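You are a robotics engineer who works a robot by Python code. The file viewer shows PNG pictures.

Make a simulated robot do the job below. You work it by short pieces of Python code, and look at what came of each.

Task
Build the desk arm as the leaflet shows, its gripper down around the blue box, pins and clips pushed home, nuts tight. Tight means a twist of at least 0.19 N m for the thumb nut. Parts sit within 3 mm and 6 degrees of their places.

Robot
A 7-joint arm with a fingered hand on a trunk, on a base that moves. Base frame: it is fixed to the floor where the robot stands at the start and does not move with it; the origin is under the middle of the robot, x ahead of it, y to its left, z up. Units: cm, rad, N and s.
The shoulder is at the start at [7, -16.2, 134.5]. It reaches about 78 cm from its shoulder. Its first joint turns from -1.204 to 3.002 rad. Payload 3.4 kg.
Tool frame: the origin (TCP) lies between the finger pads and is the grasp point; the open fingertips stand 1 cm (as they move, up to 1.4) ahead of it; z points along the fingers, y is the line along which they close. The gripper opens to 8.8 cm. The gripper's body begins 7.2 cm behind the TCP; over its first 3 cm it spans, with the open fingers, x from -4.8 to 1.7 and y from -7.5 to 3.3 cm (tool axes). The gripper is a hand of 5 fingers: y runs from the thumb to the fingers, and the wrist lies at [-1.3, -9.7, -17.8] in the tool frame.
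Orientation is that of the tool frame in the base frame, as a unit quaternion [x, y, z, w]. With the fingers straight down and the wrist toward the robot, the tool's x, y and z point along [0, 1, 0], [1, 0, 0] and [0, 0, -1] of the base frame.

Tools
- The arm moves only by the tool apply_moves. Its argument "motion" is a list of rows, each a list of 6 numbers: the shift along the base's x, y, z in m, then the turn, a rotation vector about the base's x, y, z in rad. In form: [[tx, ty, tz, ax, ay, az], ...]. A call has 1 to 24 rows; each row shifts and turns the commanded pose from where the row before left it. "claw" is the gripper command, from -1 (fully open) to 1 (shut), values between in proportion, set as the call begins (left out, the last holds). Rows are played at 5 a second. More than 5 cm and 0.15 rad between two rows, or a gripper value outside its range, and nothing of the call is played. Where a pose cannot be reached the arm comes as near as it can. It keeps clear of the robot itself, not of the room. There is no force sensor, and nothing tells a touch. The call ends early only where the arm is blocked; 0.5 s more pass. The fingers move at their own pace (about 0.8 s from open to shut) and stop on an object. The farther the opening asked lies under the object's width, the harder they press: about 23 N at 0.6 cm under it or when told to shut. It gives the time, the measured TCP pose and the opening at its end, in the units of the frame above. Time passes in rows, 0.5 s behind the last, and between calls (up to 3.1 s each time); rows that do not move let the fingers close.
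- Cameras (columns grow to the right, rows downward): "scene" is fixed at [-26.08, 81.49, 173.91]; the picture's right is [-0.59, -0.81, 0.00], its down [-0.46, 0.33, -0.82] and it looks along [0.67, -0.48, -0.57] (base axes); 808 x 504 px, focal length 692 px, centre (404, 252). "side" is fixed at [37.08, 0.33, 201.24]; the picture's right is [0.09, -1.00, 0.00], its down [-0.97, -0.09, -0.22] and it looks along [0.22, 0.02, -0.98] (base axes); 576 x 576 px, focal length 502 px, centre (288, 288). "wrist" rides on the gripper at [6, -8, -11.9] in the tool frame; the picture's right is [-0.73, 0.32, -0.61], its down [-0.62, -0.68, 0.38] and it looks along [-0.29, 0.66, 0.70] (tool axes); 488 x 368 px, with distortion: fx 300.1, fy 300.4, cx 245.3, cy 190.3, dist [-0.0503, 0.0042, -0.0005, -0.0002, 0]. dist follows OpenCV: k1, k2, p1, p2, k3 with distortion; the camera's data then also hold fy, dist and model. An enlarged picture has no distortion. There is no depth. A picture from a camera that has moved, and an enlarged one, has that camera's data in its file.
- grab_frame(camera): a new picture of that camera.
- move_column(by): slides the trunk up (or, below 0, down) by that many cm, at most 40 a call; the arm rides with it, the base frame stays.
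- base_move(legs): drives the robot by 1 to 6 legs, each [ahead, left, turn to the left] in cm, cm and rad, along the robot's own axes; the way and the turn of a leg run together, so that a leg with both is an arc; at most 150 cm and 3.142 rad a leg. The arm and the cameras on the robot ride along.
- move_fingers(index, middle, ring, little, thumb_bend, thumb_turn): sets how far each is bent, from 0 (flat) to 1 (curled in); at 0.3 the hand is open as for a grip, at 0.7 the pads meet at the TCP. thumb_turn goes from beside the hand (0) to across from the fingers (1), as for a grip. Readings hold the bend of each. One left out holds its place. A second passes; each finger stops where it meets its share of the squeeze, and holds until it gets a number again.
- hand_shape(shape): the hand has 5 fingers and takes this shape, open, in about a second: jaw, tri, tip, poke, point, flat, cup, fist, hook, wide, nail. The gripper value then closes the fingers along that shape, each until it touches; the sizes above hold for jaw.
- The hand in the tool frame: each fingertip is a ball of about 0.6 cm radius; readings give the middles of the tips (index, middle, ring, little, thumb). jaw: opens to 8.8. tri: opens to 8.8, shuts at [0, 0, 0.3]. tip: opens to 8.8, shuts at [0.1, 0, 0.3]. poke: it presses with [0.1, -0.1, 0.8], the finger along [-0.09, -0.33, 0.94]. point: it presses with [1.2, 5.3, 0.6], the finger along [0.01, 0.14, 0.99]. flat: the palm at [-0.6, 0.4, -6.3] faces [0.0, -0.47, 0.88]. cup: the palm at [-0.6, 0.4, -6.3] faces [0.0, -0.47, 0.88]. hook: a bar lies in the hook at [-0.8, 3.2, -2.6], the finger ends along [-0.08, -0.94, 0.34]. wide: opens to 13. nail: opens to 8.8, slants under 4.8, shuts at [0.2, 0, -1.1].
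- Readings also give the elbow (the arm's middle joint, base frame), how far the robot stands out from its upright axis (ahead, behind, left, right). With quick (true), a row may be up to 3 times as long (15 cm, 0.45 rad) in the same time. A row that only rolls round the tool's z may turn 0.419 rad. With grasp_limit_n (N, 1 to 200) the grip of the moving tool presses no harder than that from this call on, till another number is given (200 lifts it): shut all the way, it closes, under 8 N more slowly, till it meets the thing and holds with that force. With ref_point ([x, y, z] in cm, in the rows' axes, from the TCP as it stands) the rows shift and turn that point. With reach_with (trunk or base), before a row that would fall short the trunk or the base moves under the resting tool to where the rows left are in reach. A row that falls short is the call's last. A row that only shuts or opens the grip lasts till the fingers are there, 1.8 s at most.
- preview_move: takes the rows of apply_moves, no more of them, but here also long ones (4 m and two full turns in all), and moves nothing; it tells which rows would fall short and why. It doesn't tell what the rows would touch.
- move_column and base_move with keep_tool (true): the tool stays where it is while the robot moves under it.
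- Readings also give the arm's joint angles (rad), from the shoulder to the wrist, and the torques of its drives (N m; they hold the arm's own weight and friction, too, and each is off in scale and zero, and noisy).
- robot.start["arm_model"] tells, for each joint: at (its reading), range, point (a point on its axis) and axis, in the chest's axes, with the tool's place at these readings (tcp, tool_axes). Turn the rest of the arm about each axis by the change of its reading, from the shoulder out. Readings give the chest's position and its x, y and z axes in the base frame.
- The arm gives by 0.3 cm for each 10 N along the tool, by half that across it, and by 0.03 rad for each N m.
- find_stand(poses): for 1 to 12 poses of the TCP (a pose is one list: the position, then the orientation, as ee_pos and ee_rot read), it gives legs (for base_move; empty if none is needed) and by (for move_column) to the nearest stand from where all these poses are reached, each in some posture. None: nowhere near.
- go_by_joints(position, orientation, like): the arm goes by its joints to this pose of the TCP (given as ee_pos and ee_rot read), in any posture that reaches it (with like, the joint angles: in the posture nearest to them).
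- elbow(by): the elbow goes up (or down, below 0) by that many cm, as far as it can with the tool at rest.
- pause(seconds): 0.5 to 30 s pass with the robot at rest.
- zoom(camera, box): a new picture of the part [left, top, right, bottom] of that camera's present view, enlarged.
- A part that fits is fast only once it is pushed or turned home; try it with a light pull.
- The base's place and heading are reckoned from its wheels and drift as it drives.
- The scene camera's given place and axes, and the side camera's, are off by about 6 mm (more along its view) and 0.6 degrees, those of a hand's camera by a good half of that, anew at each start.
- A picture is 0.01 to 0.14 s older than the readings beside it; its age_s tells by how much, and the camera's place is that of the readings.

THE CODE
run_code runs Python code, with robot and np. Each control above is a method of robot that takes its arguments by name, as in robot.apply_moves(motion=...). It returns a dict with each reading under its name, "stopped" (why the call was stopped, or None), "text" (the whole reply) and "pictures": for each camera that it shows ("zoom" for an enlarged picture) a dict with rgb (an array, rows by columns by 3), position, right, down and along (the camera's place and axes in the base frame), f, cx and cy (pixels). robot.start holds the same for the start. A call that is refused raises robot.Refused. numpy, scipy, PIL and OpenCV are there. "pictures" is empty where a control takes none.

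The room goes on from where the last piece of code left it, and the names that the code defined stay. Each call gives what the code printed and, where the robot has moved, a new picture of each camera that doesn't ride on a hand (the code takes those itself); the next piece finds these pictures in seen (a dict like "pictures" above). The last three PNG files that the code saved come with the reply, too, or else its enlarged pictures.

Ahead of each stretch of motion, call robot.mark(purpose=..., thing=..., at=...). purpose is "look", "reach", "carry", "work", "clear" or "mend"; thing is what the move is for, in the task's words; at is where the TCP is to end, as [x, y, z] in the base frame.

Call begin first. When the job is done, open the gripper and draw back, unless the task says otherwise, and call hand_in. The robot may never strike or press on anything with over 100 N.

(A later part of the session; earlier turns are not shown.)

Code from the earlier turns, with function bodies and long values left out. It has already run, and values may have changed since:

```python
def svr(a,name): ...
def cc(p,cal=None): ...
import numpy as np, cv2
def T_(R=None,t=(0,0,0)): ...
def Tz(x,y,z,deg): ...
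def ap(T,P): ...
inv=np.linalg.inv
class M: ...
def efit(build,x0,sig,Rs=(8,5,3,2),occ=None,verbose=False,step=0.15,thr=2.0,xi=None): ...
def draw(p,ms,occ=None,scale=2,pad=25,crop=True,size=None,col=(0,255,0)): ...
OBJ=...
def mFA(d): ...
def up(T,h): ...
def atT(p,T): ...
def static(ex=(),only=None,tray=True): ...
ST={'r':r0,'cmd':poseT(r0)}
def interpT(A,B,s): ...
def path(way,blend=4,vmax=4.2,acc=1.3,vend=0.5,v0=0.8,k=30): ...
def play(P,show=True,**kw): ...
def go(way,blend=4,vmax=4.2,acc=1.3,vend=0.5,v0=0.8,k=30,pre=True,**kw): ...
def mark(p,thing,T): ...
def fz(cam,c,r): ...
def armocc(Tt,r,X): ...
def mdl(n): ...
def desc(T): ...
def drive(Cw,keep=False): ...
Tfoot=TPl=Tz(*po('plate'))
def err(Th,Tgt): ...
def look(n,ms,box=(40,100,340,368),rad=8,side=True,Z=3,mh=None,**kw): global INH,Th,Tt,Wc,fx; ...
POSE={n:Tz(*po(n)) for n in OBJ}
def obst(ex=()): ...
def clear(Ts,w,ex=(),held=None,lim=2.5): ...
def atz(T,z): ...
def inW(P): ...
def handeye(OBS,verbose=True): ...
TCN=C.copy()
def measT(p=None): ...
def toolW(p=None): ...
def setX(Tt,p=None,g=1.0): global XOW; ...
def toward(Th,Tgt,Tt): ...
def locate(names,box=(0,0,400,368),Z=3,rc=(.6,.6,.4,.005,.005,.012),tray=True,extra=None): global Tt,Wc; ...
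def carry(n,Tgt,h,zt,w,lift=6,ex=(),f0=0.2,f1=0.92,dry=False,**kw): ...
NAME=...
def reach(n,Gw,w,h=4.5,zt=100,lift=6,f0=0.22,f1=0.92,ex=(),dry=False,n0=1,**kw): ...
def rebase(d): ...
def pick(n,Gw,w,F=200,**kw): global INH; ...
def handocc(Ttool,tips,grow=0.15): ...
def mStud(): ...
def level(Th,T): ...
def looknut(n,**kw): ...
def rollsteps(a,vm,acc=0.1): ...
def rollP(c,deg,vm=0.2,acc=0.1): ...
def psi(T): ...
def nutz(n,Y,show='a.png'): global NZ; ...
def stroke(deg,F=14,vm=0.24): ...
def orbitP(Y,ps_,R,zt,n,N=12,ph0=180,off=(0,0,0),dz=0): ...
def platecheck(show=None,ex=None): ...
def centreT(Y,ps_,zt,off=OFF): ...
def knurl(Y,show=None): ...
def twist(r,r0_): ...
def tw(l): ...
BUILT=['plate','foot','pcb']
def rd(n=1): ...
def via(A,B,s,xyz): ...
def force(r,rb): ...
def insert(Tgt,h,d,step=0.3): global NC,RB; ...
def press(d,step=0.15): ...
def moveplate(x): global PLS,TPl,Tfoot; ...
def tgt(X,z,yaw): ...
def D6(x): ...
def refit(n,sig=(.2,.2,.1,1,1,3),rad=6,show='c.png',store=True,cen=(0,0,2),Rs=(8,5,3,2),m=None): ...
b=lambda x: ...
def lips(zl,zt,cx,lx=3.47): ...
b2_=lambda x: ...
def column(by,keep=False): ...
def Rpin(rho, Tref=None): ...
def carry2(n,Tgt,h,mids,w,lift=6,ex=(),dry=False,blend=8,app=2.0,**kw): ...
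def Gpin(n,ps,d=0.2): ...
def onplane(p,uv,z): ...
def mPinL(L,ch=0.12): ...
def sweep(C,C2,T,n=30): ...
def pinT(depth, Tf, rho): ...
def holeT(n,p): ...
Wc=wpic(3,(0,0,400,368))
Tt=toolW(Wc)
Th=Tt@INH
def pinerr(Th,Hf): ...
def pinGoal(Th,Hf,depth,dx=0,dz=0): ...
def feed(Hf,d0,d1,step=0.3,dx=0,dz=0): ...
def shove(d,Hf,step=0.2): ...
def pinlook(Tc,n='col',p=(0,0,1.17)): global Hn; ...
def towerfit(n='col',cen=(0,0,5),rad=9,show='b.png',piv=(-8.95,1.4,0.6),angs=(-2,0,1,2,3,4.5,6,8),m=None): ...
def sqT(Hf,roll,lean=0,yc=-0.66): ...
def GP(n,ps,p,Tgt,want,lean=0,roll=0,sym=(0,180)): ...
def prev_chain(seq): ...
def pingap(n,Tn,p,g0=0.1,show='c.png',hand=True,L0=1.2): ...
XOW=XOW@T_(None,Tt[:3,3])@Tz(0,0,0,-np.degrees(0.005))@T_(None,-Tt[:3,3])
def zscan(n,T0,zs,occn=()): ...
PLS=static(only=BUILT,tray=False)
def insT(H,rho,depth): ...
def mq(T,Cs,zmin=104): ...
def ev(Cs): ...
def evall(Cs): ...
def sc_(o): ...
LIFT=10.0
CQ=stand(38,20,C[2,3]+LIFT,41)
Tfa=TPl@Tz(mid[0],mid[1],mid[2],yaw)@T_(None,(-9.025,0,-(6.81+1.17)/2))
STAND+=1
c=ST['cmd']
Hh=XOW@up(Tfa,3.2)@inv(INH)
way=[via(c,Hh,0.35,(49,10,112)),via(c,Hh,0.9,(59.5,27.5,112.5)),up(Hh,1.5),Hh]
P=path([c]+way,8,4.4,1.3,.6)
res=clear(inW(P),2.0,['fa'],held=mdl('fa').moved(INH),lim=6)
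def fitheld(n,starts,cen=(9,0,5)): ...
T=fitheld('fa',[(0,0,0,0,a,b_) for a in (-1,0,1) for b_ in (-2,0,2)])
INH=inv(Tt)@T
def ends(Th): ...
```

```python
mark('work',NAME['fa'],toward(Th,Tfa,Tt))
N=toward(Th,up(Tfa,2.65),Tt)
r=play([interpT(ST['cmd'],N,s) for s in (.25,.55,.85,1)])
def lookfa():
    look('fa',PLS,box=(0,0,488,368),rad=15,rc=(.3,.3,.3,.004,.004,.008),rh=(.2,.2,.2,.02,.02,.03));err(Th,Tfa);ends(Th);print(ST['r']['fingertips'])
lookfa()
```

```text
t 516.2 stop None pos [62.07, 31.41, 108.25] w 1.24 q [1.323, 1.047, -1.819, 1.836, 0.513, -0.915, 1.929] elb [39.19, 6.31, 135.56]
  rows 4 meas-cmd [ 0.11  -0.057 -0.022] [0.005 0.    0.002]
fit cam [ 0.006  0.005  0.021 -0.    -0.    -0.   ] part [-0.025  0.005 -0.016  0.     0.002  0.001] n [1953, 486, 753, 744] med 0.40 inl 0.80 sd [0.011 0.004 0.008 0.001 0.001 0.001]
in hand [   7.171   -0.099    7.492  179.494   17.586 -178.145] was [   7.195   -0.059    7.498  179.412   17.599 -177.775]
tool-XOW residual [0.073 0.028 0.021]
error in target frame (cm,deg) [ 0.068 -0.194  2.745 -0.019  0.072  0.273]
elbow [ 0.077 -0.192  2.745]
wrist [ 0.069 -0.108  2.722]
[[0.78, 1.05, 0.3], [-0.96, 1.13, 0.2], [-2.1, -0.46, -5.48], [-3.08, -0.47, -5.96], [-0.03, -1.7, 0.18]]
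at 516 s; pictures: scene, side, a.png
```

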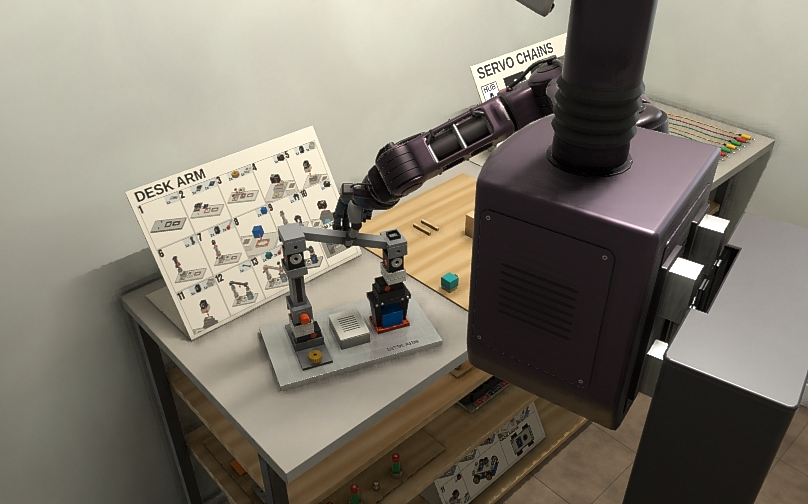

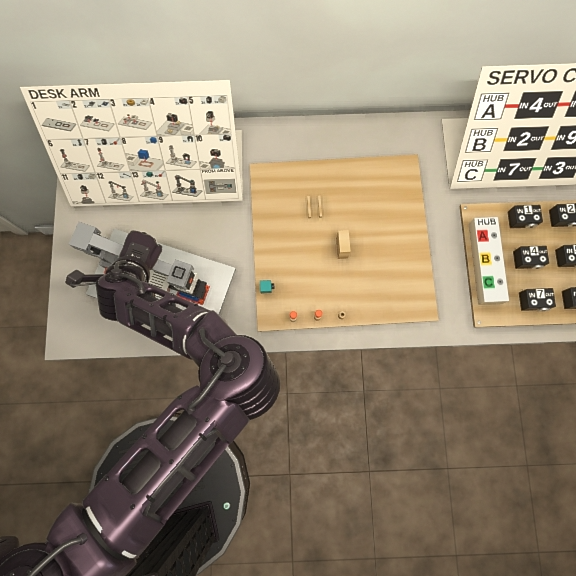

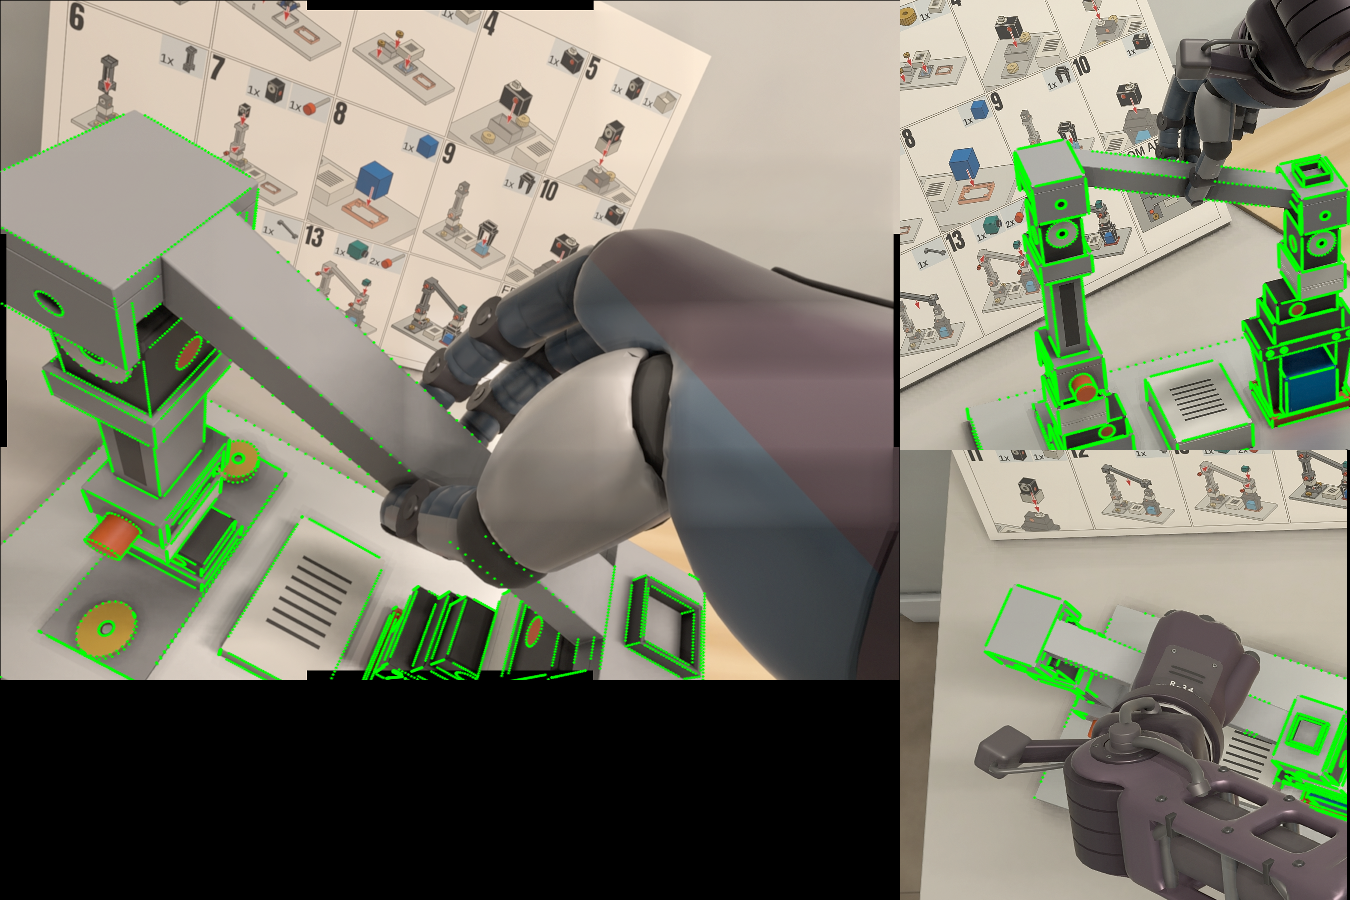

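```python
RB=ST['r']
N=toward(Th,up(Tfa,2.25),Tt)
r=play([interpT(ST['cmd'],N,s) for s in (.6,1)]);force(r,RB)
lookfa()
```

```text
t 517.1 stop None pos [62.25, 31.59, 107.75] w 1.24 q [1.312, 1.037, -1.817, 1.815, 0.508, -0.904, 1.93] elb [39.45, 6.55, 135.28]
  rows 2 meas-cmd [ 0.127  0.09  -0.039] [0.006 0.    0.006]
force on things (N) [0.2 0.2 0.5] moment [-0.08  0.02 -0.12]
fit cam [ 0.011  0.022 -0.021 -0.001  0.    -0.001] part [-0.039 -0.004  0.006  0.001  0.002  0.002] n [1902, 483, 749, 753] med 0.42 inl 0.81 sd [0.011 0.004 0.009 0.001 0.001 0.001]
in hand [   7.17    -0.103    7.491  179.481   17.577 -178.166] was [   7.171   -0.099    7.492  179.494   17.586 -178.145]
tool-XOW residual [ 0.11  -0.018  0.039]
error in target frame (cm,deg) [-0.047  0.     2.266 -0.033  0.083  0.317]
elbow [-0.037  0.004  2.266]
wrist [-0.045  0.101  2.239]
[[0.78, 1.05, 0.3], [-0.96, 1.13, 0.2], [-2.1, -0.46, -5.48], [-3.08, -0.47, -5.96], [-0.03, -1.7, 0.18]]
at 517 s; pictures: scene, side, a.png
```

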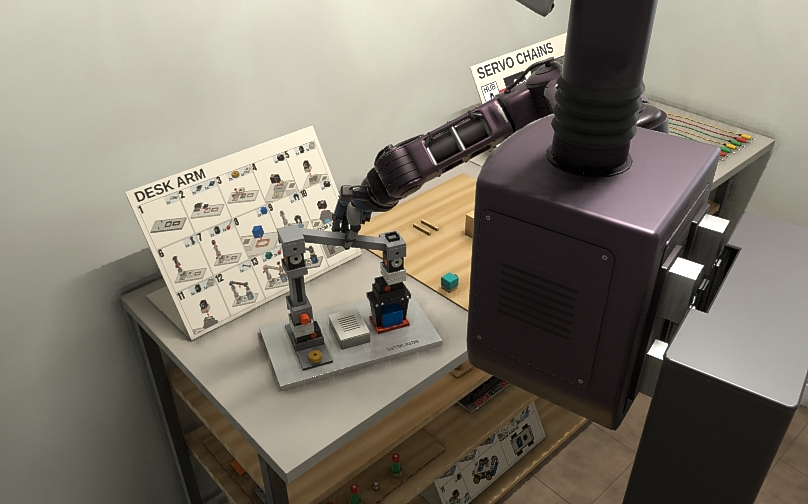

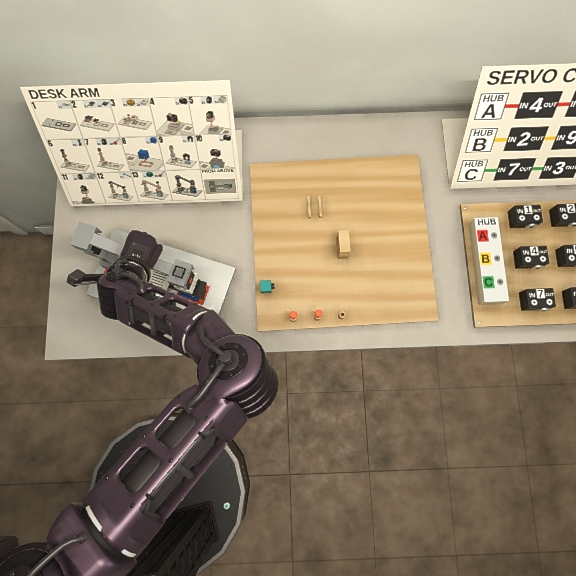

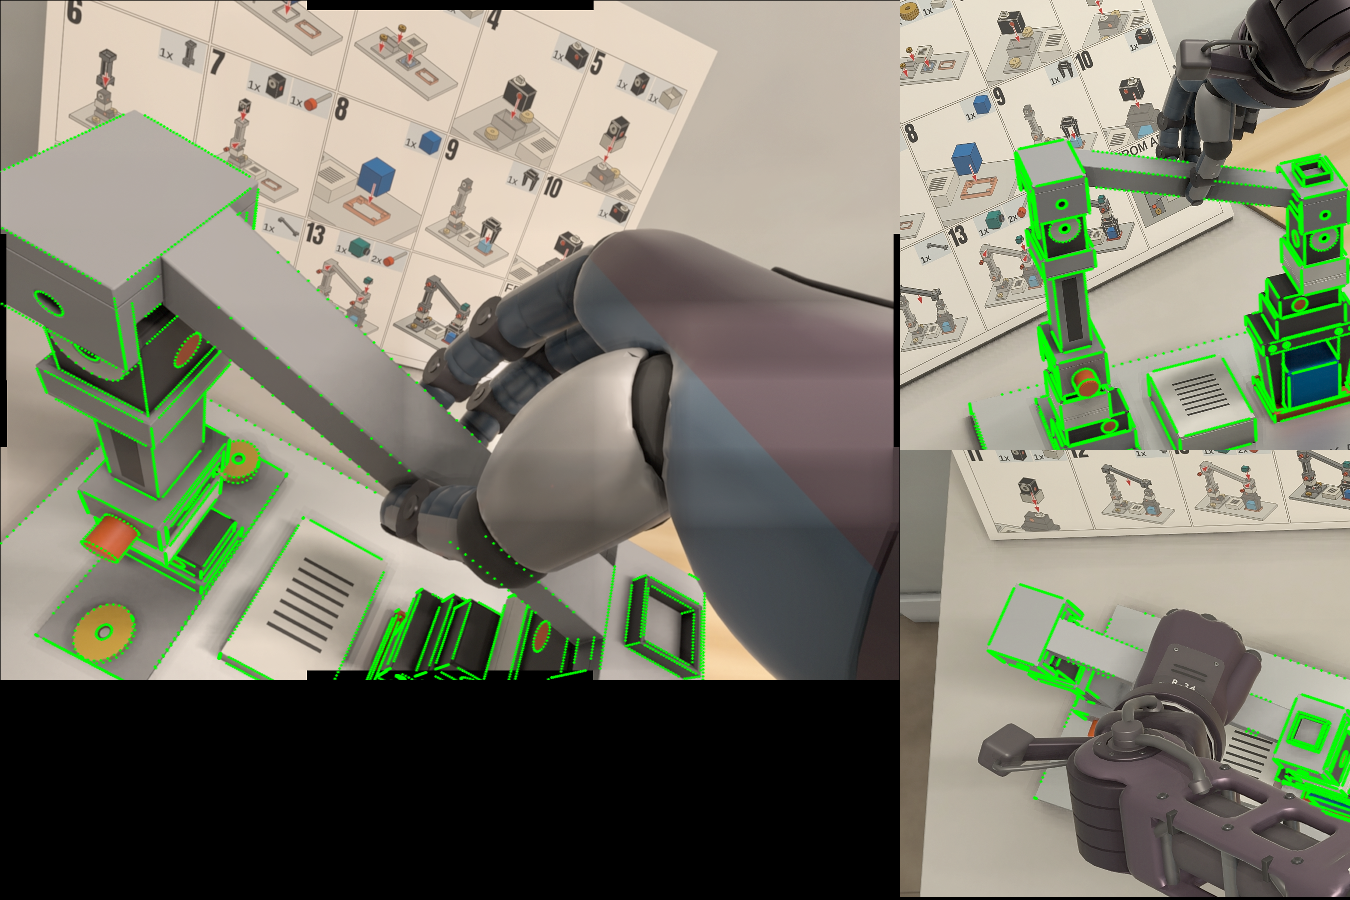

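```python
N=toward(Th,up(Tfa,2.0),Tt)
r=play([N]+[up(N,-0.3*k) for k in (1,2,3)]);force(r,RB)
lookfa()
```

```text
t 518.3 stop None pos [62.26, 31.48, 107.31] w 1.25 q [1.293, 1.03, -1.81, 1.799, 0.49, -0.894, 1.948] elb [39.25, 6.53, 134.79]
  rows 4 meas-cmd [0.199 0.006 0.673] [ 0.012 -0.008  0.004]
force on things (N) [  1.3   0.5 -16. ] moment [-0.14 -0.13 -0.1 ]
fit cam [ 0.065 -0.044  0.005  0.003  0.004 -0.003] part [ 0.032 -0.004 -0.078 -0.004  0.    -0.002] n [1709, 476, 739, 734] med 0.44 inl 0.78 sd [0.012 0.004 0.009 0.001 0.001 0.001]
in hand [   7.103   -0.191    7.459  179.159   18.233 -178.553] was [   7.17    -0.103    7.491  179.481   17.577 -178.166]
tool-XOW residual [0.045 0.052 0.07 ]
error in target frame (cm,deg) [ 0.042 -0.016  2.024  0.064 -0.123  0.2  ]
elbow [ 0.027 -0.024  2.024]
wrist [0.039 0.046 2.063]
[[0.78, 1.05, 0.3], [-0.93, 0.97, 0.28], [-2.1, -0.46, -5.48], [-3.08, -0.47, -5.96], [-0.07, -1.78, 0.19]]
at 518 s; pictures: scene, side, a.png
```

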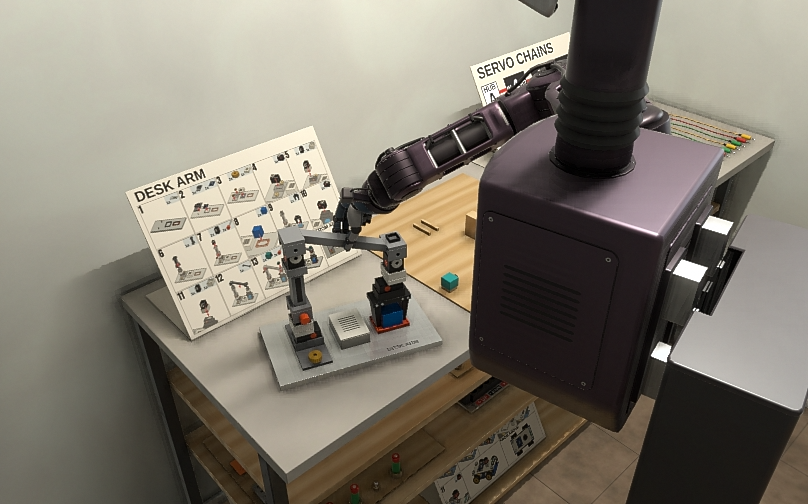

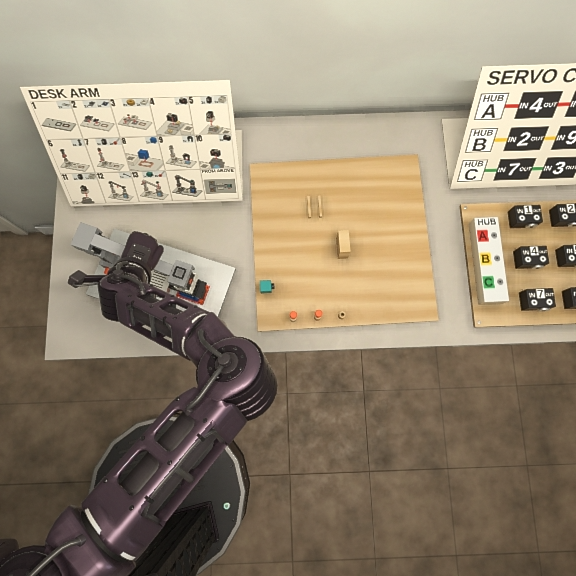

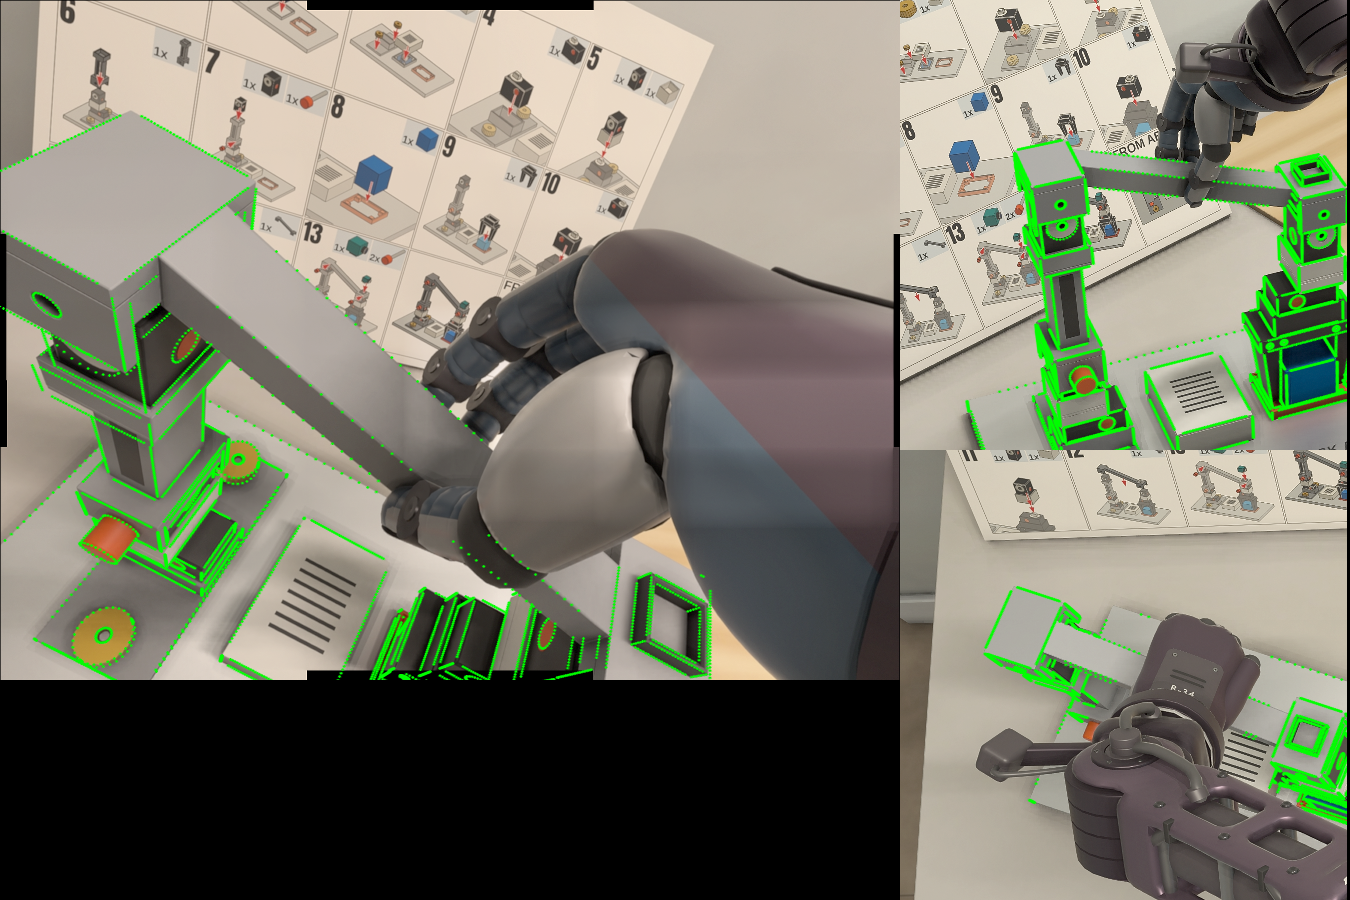

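```python
TW=M().add(mdl('col')).add(mdl('ps1').moved(inv(POSE['col'])@POSE['ps1']))
def fitgroup(m,T0,cen,piv,occ,starts,rad=7,wrist=True,sig=(.1,.1,.05,1.5,1.5,1.5),show=None):
    ps=[cc(fz(k,cen,rad)) for k in ('scene','side')];ao=armocc(Tt,ST['r'],XOW);o=M().add(ao).add(occ)
    it=[(p,o) for p in ps]
    if wrist: it=[(atT(Wc,Tt@TCN),M().add(handocc(Tt,ST['r']['fingertips'],0.15)).add(occ))]+it
    B=TPl@T_(None,piv);best=None
    for s in starts:
        X=lambda x:B@D6(np.array(s,float))@D6(x)@inv(B)@T0
        bb=lambda x:[(p,m.moved(X(x)),oo) for p,oo in it]
        x,i=efit(bb,np.zeros(6),sig,Rs=(6,4,3,2));sc=sum(i['n'])*i['inl']
        if best is None or sc>best[0]: best=(sc,X(x),i)
    T=best[1];print('fit',best[2]['n'],round(best[2]['inl'],2),'in plate',desc(inv(TPl)@T),'up axis X,Y deg',np.degrees((inv(TPl)@T)[:2,2]).round(2))
    if show: svr(np.hstack([draw(p,m.moved(T),occ=oo,crop=True,size=600) for p,oo in it[:2]]),show)
    return T
occ=mdl('fa').moved(Th)
Tcol=fitgroup(TW,POSE['col'],ap(POSE['col'],(0,0,8)),(-8.95,0,4),occ,[(0,0,0,a,0,0) for a in (-1.5,-.7,0,.7)],rad=9,show='b.png')
print('col was',desc(inv(TPl)@POSE['col']))
P1=Tcol@inv(POSE['col'])@POSE['ps1'];print('ps1 hole in fork frame',ap(inv(Th)@P1,(0,0,3.37))-[0,0,6.81])
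TG=M().add(mdl('cp1')).add(mdl('ps3').moved(inv(POSE['cp1'])@POSE['ps3'])).add(mdl('hsB').moved(inv(POSE['cp1'])@POSE['hsB']))
Tcp=fitgroup(TG,POSE['cp1'],ap(POSE['cp1'],(0,0,1)),(9.06,0,7),M().add(occ).add(mdl('gr').moved(POSE['gr'])),[(0,0,0,a,0,0) for a in (-1,0,1)],rad=6,wrist=False,show='c.png')
P3=Tcp@inv(POSE['cp1'])@POSE['ps3'];print('ps3 hole in fork frame',ap(inv(Th)@P3,(0,0,3.37))-[18.05,0,1.17])
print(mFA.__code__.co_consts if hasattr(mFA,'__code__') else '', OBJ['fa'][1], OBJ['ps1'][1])
```

```text
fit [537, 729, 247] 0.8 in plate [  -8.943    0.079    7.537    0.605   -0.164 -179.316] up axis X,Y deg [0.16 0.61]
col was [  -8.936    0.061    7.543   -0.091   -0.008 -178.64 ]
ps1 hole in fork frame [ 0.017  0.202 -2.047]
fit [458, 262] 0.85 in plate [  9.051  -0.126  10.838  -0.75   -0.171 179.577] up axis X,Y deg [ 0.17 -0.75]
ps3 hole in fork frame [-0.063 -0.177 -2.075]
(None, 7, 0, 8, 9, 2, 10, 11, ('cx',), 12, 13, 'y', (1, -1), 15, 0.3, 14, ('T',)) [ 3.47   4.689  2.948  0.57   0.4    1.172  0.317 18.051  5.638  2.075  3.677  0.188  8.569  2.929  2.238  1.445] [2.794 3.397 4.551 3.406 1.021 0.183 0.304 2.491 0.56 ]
at 518 s; pictures: b.png, c.png
```

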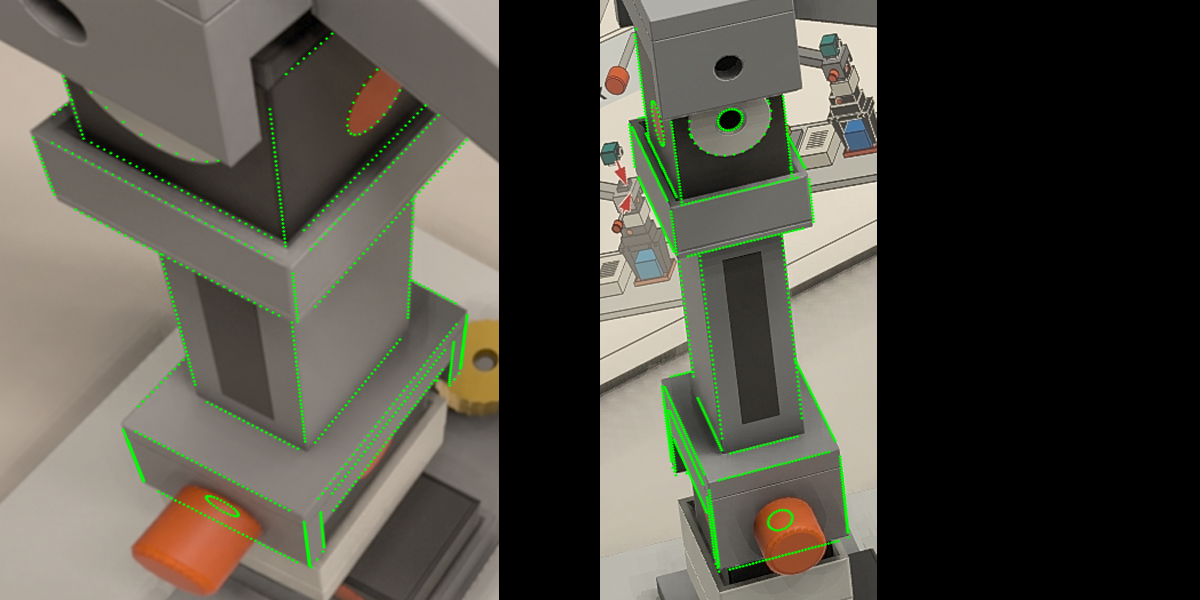

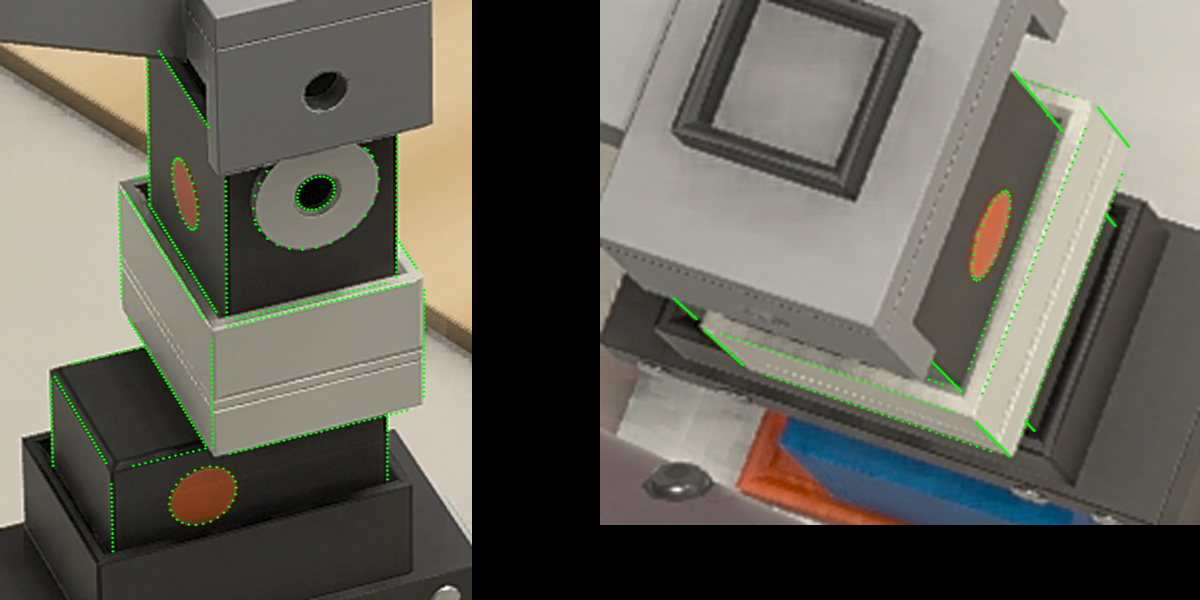

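```python
z1=robot.zoom(camera='wrist',box=[10,110,150,230])['pictures']['zoom']
z2=robot.zoom(camera='wrist',box=[250,280,390,368])['pictures']['zoom']
s1=fz('scene',ap(Th,(0,0,5.6)),3.2);s2=fz('scene',ap(Th,(18.05,0,0)),3.2)
d1=fz('side',ap(Th,(0,0,5.6)),3.5);d2=fz('side',ap(Th,(18.05,0,0)),3.5)
rs=lambda p,w,h:cv2.resize(p['rgb'],(w,h),interpolation=cv2.INTER_CUBIC)
def gam(im,g_=0.6): return (255*(im/255.)**g_).astype(np.uint8)
svr(gam(np.hstack([rs(z1,840,720),np.vstack([rs(z2,572,360),np.zeros((360,572,3),np.uint8)])])),'a.png')
svr(gam(np.hstack([rs(s1,700,700),rs(s2,700,700)])),'b.png');svr(gam(np.hstack([rs(d1,700,700),rs(d2,700,700)])),'c.png')
```

```text
at 518 s; pictures: a.png, b.png, c.png
```

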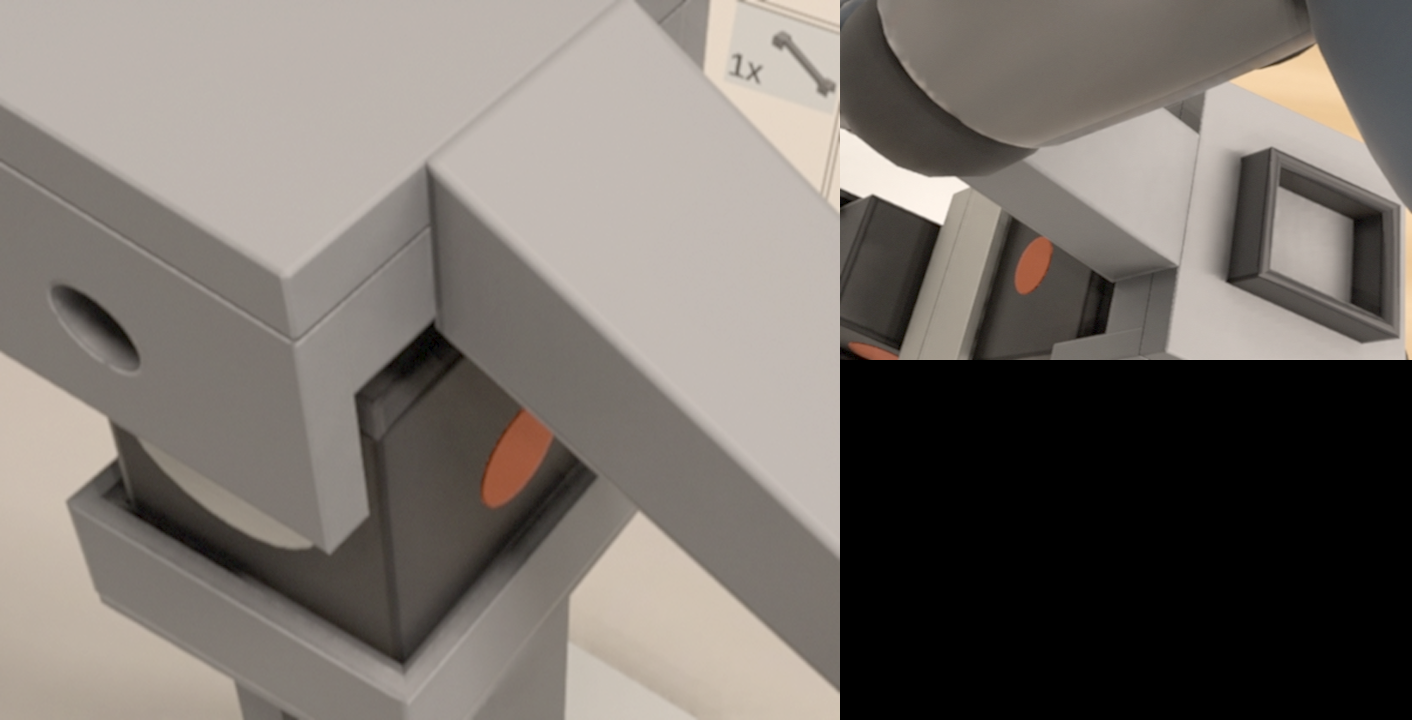

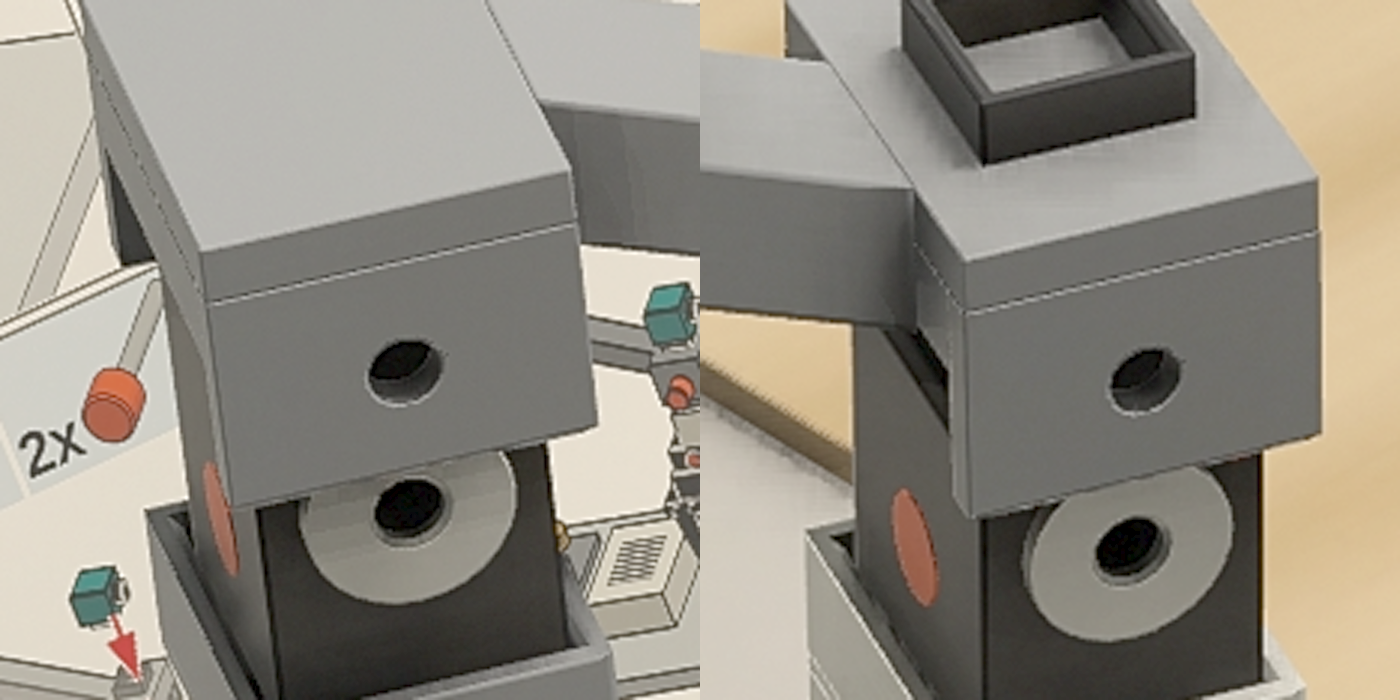

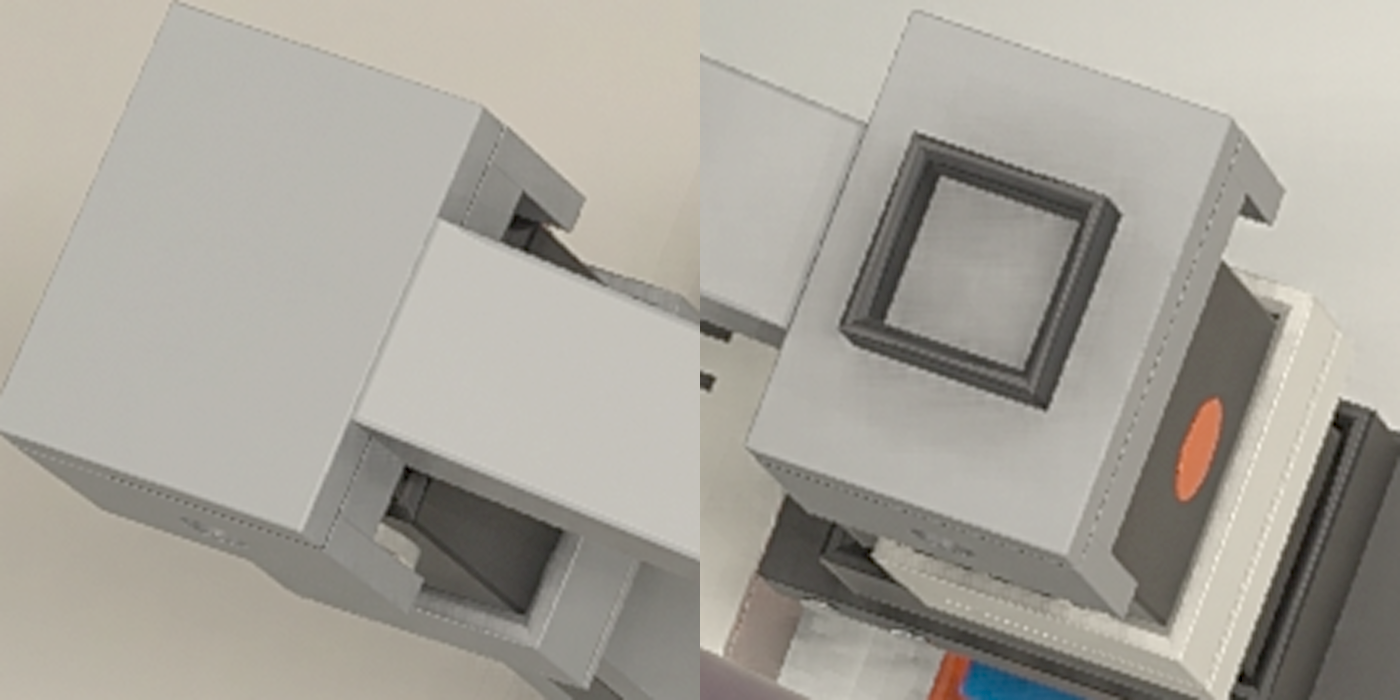

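```python
mark('mend',NAME['fa'],up(ST['cmd'],1.35))
c=ST['cmd'];r=play([up(c,z) for z in (0.45,0.9,1.2,1.4)]);force(r,RB)
lookfa()
def towers(show=False):
    global P1,P3,Tcol,Tcp
    occ=mdl('fa').moved(Th)
    Tcol=fitgroup(TW,POSE['col'],ap(POSE['col'],(0,0,8)),(-8.95,0,4),occ,[(0,0,0,a,0,0) for a in (-1.2,-.5,0,.5,1.2)],rad=9,show='b.png' if show else None)
    P1=Tcol@inv(POSE['col'])@POSE['ps1']
    Tcp=fitgroup(TG,POSE['cp1'],ap(POSE['cp1'],(0,0,1)),(9.06,0,7),M().add(occ).add(mdl('gr').moved(POSE['gr'])),[(0,0,0,a,0,0) for a in (-1,0,1)],rad=6,wrist=False,show='c.png' if show else None)
    P3=Tcp@inv(POSE['cp1'])@POSE['ps3']
    for nm,P_,x,z in (('elbow',P1,0,5.638),('wrist',P3,18.05,0)):
        D=inv(P_ if P_[:3,0]@TPl[:3,0]>0 else P_@Tz(0,0,0,180))@Th
        print(nm,'servo top in plate',ap(inv(TPl)@P_,(0,0,4.25)).round(3),'| cheek inner bottom edges in servo frame: near',ap(D,(x,-1.945,z)).round(3),'far',ap(D,(x,1.945,z)).round(3),'yaw',desc(D)[5].round(2))
towers()
```

```text
t 519.5 stop None pos [62.29, 31.5, 107.84] w 1.2 q [1.306, 1.038, -1.803, 1.82, 0.511, -0.916, 1.93] elb [39.17, 6.44, 135.52]
  rows 4 meas-cmd [ 0.229  0.026 -0.197] [0.008 0.002 0.002]
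force on things (N) [ 0.9  0.8 -0.2] moment [-0.08  0.01 -0.11]
fit cam [ 0.089  0.01  -0.019 -0.     0.004  0.003] part [ 0.045 -0.003  0.032  0.003 -0.015  0.004] n [1787, 274, 527, 314] med 0.55 inl 0.75 sd [0.016 0.006 0.012 0.001 0.002 0.001]
in hand [   7.1     -0.474    7.752 -179.432   19.107  178.893] was [   7.103   -0.191    7.459  179.159   18.233 -178.553]
tool-XOW residual [ 0.337 -0.091  0.014]
error in target frame (cm,deg) [ 0.023 -0.11   2.148  1.26  -1.278  2.478]
elbow [-0.122 -0.266  2.144]
wrist [-0.023  0.643  2.55 ]
[[0.78, 1.05, 0.3], [-0.94, 1.14, 0.25], [-2.1, -0.46, -5.48], [-3.08, -0.47, -5.96], [-0.07, -1.78, 0.19]]
fit [518, 669, 102] 0.74 in plate [  -8.946    0.058    7.498   -0.08     0.007 -179.294] up axis X,Y deg [-0.01 -0.08]
fit [445, 359] 0.81 in plate [  9.053   0.217  10.866   1.801  -0.159 179.699] up axis X,Y deg [0.17 1.8 ]
elbow servo top in plate [-8.946  0.014 21.769] | cheek inner bottom edges in servo frame: near [-0.042 -2.18   4.364] far [-0.165  1.707  4.446] yaw 1.78
wrist servo top in plate [ 9.087  0.337 16.206] | cheek inner bottom edges in servo frame: near [ 0.092 -1.725  4.641] far [-0.061  2.157  4.842] yaw 2.18
at 520 s; pictures: scene, side, a.png
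```

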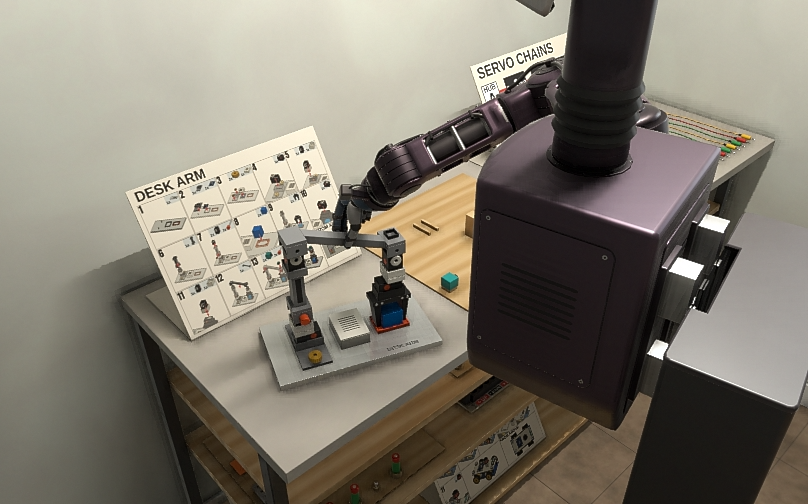

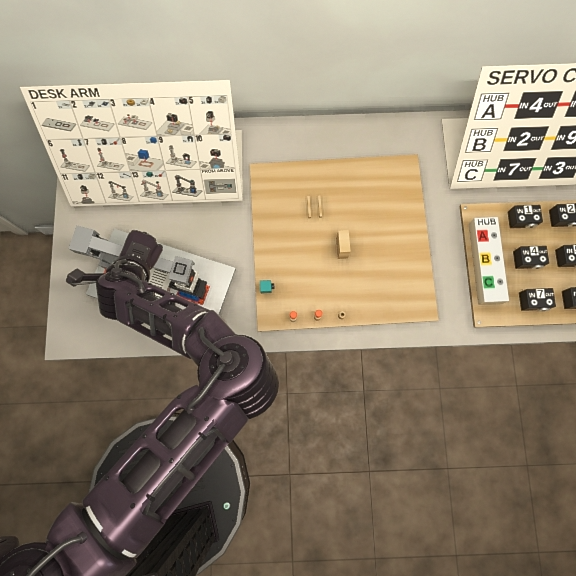

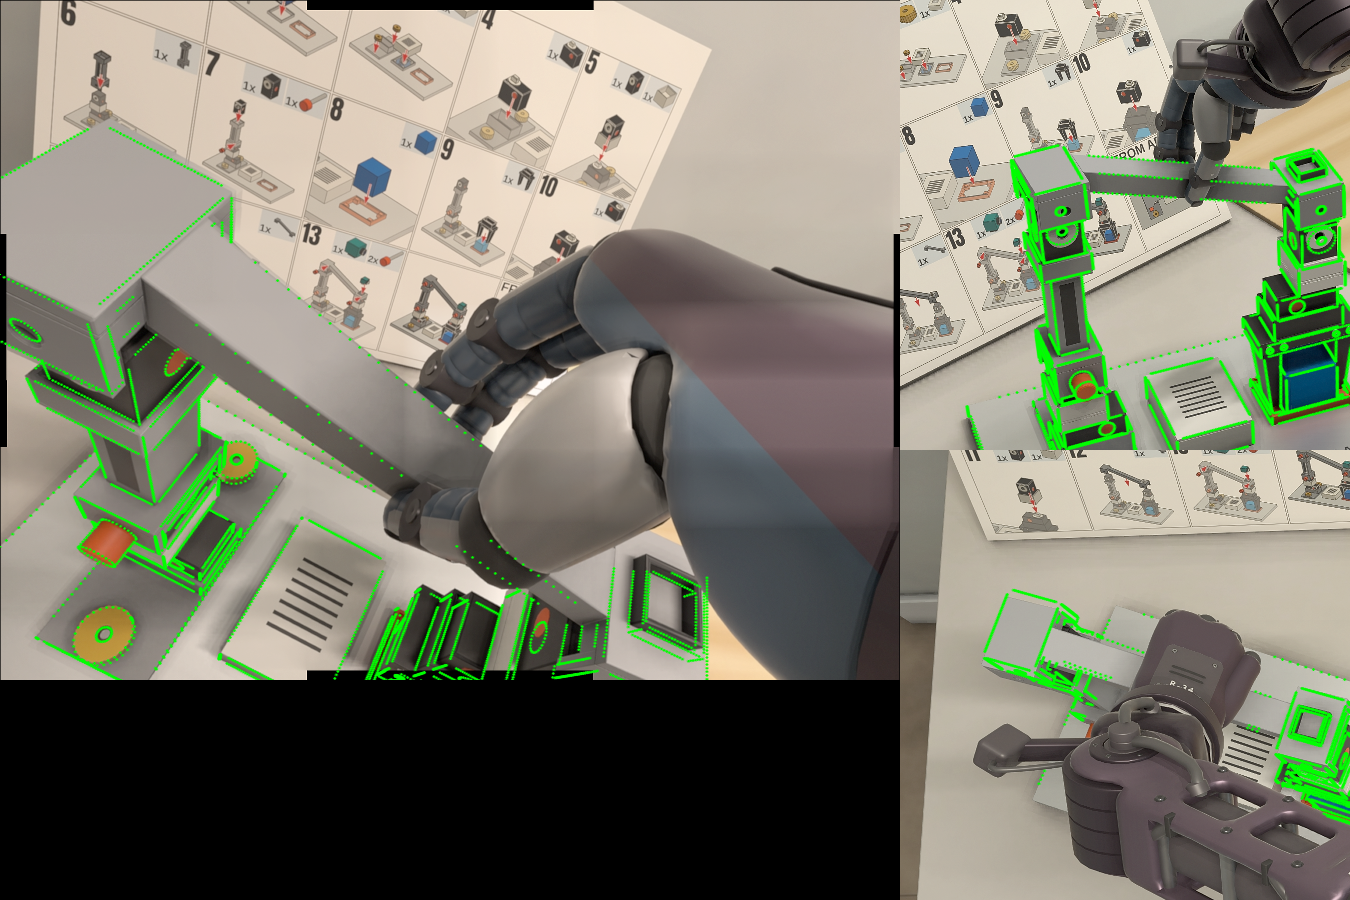

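```python
def lookfa2(show=False):
    global INH,Wc,Tt
    ms=static(only=['plate','foot','nut0','nut1','cover','hsA','cp2','box'],tray=False)
    look('fa',ms,box=(0,0,488,368),rad=15,rc=(.3,.3,.3,.004,.004,.008),rh=None)
    T=fitheld('fa',[(0,0,0,c_,a,b_) for c_ in (0,) for a in (-1.5,0,1.5) for b_ in (-3,-1.5,0,1.5,3)])
    INH=inv(Tt)@T
    look('fa',ms,box=(0,0,488,368),rad=15,rc=(.3,.3,.3,.004,.004,.008),rh=None);err(Th,Tfa);ends(Th);print(ST['r']['fingertips'],ST['r']['finger bends'] if 'finger bends' in ST['r'] else '')
    towers(show)
lookfa2(True)
print([k for k in ST['r']])
```

```text
fit cam [ 0.093  0.008 -0.011 -0.     0.004 -0.   ] part [-0.082  0.024  0.101  0.008  0.002  0.01 ] n [995, 298, 536, 255] med 0.49 inl 0.76 sd [0.019 0.007 0.012 0.001 0.002 0.001]
in hand [   7.137   -0.558    7.658 -179.824   18.687  178.279] was [   7.1     -0.474    7.752 -179.432   19.107  178.893]
tool-XOW residual [ 0.215 -0.035  0.031]
322 [428] 0.75 [  7.131  -0.787   7.517 179.518  17.831 176.776]
318 [428] 0.74 [  7.131  -0.789   7.515 179.509  17.814 176.766]
313 [427] 0.73 [  7.131  -0.794   7.513 179.481  17.803 176.753]
313 [427] 0.73 [  7.132  -0.797   7.511 179.466  17.788 176.742]
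fit cam [ 0.015  0.082  0.002 -0.004  0.001 -0.001] part [-0.008  0.007 -0.003  0.     0.001  0.   ] n [992, 446, 773, 715] med 0.41 inl 0.82 sd [0.012 0.005 0.009 0.001 0.001 0.001]
in hand [  7.134  -0.796   7.522 179.436  17.817 176.759] was [  7.131  -0.787   7.517 179.518  17.831 176.776]
tool-XOW residual [0.128 0.029 0.05 ]
error in target frame (cm,deg) [ 0.024 -0.607  2.38   1.367 -0.242  4.506]
elbow [ 0.009 -0.772  2.378]
wrist [-0.034  0.783  2.456]
[[0.78, 1.05, 0.3], [-0.94, 1.14, 0.25], [-2.1, -0.46, -5.48], [-3.08, -0.47, -5.96], [-0.07, -1.78, 0.19]] 
fit [495, 747, 201] 0.8 in plate [  -8.958   -0.031    7.562   -1.005    0.113 -179.233] up axis X,Y deg [-0.1  -1.01]
fit [448, 390] 0.78 in plate [  9.053   0.216  10.87    1.704  -0.13  179.7  ] up axis X,Y deg [0.14 1.7 ]
elbow servo top in plate [-8.981 -0.305 21.83 ] | cheek inner bottom edges in servo frame: near [ 0.163 -2.358  4.569] far [-0.091  1.524  4.597] yaw 3.75
wrist servo top in plate [ 9.084  0.327 16.211] | cheek inner bottom edges in servo frame: near [ 0.131 -1.566  4.546] far [-0.158  2.308  4.746] yaw 4.24
['stopped', 'text', 'time', 'ee_pos', 'ee_rot', 'gripper_width', 'shape', 'bend', 'fingertips', 'joint angles', 'joint torques', 'elbow', "joints allow a turn about the tool's z of", 'trunk travel left (down, up)', 'robot x, y, heading', 'stands out', 'chest position', 'chest axes', 'pictures']
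at 520 s; pictures: a.png, b.png, c.png
```

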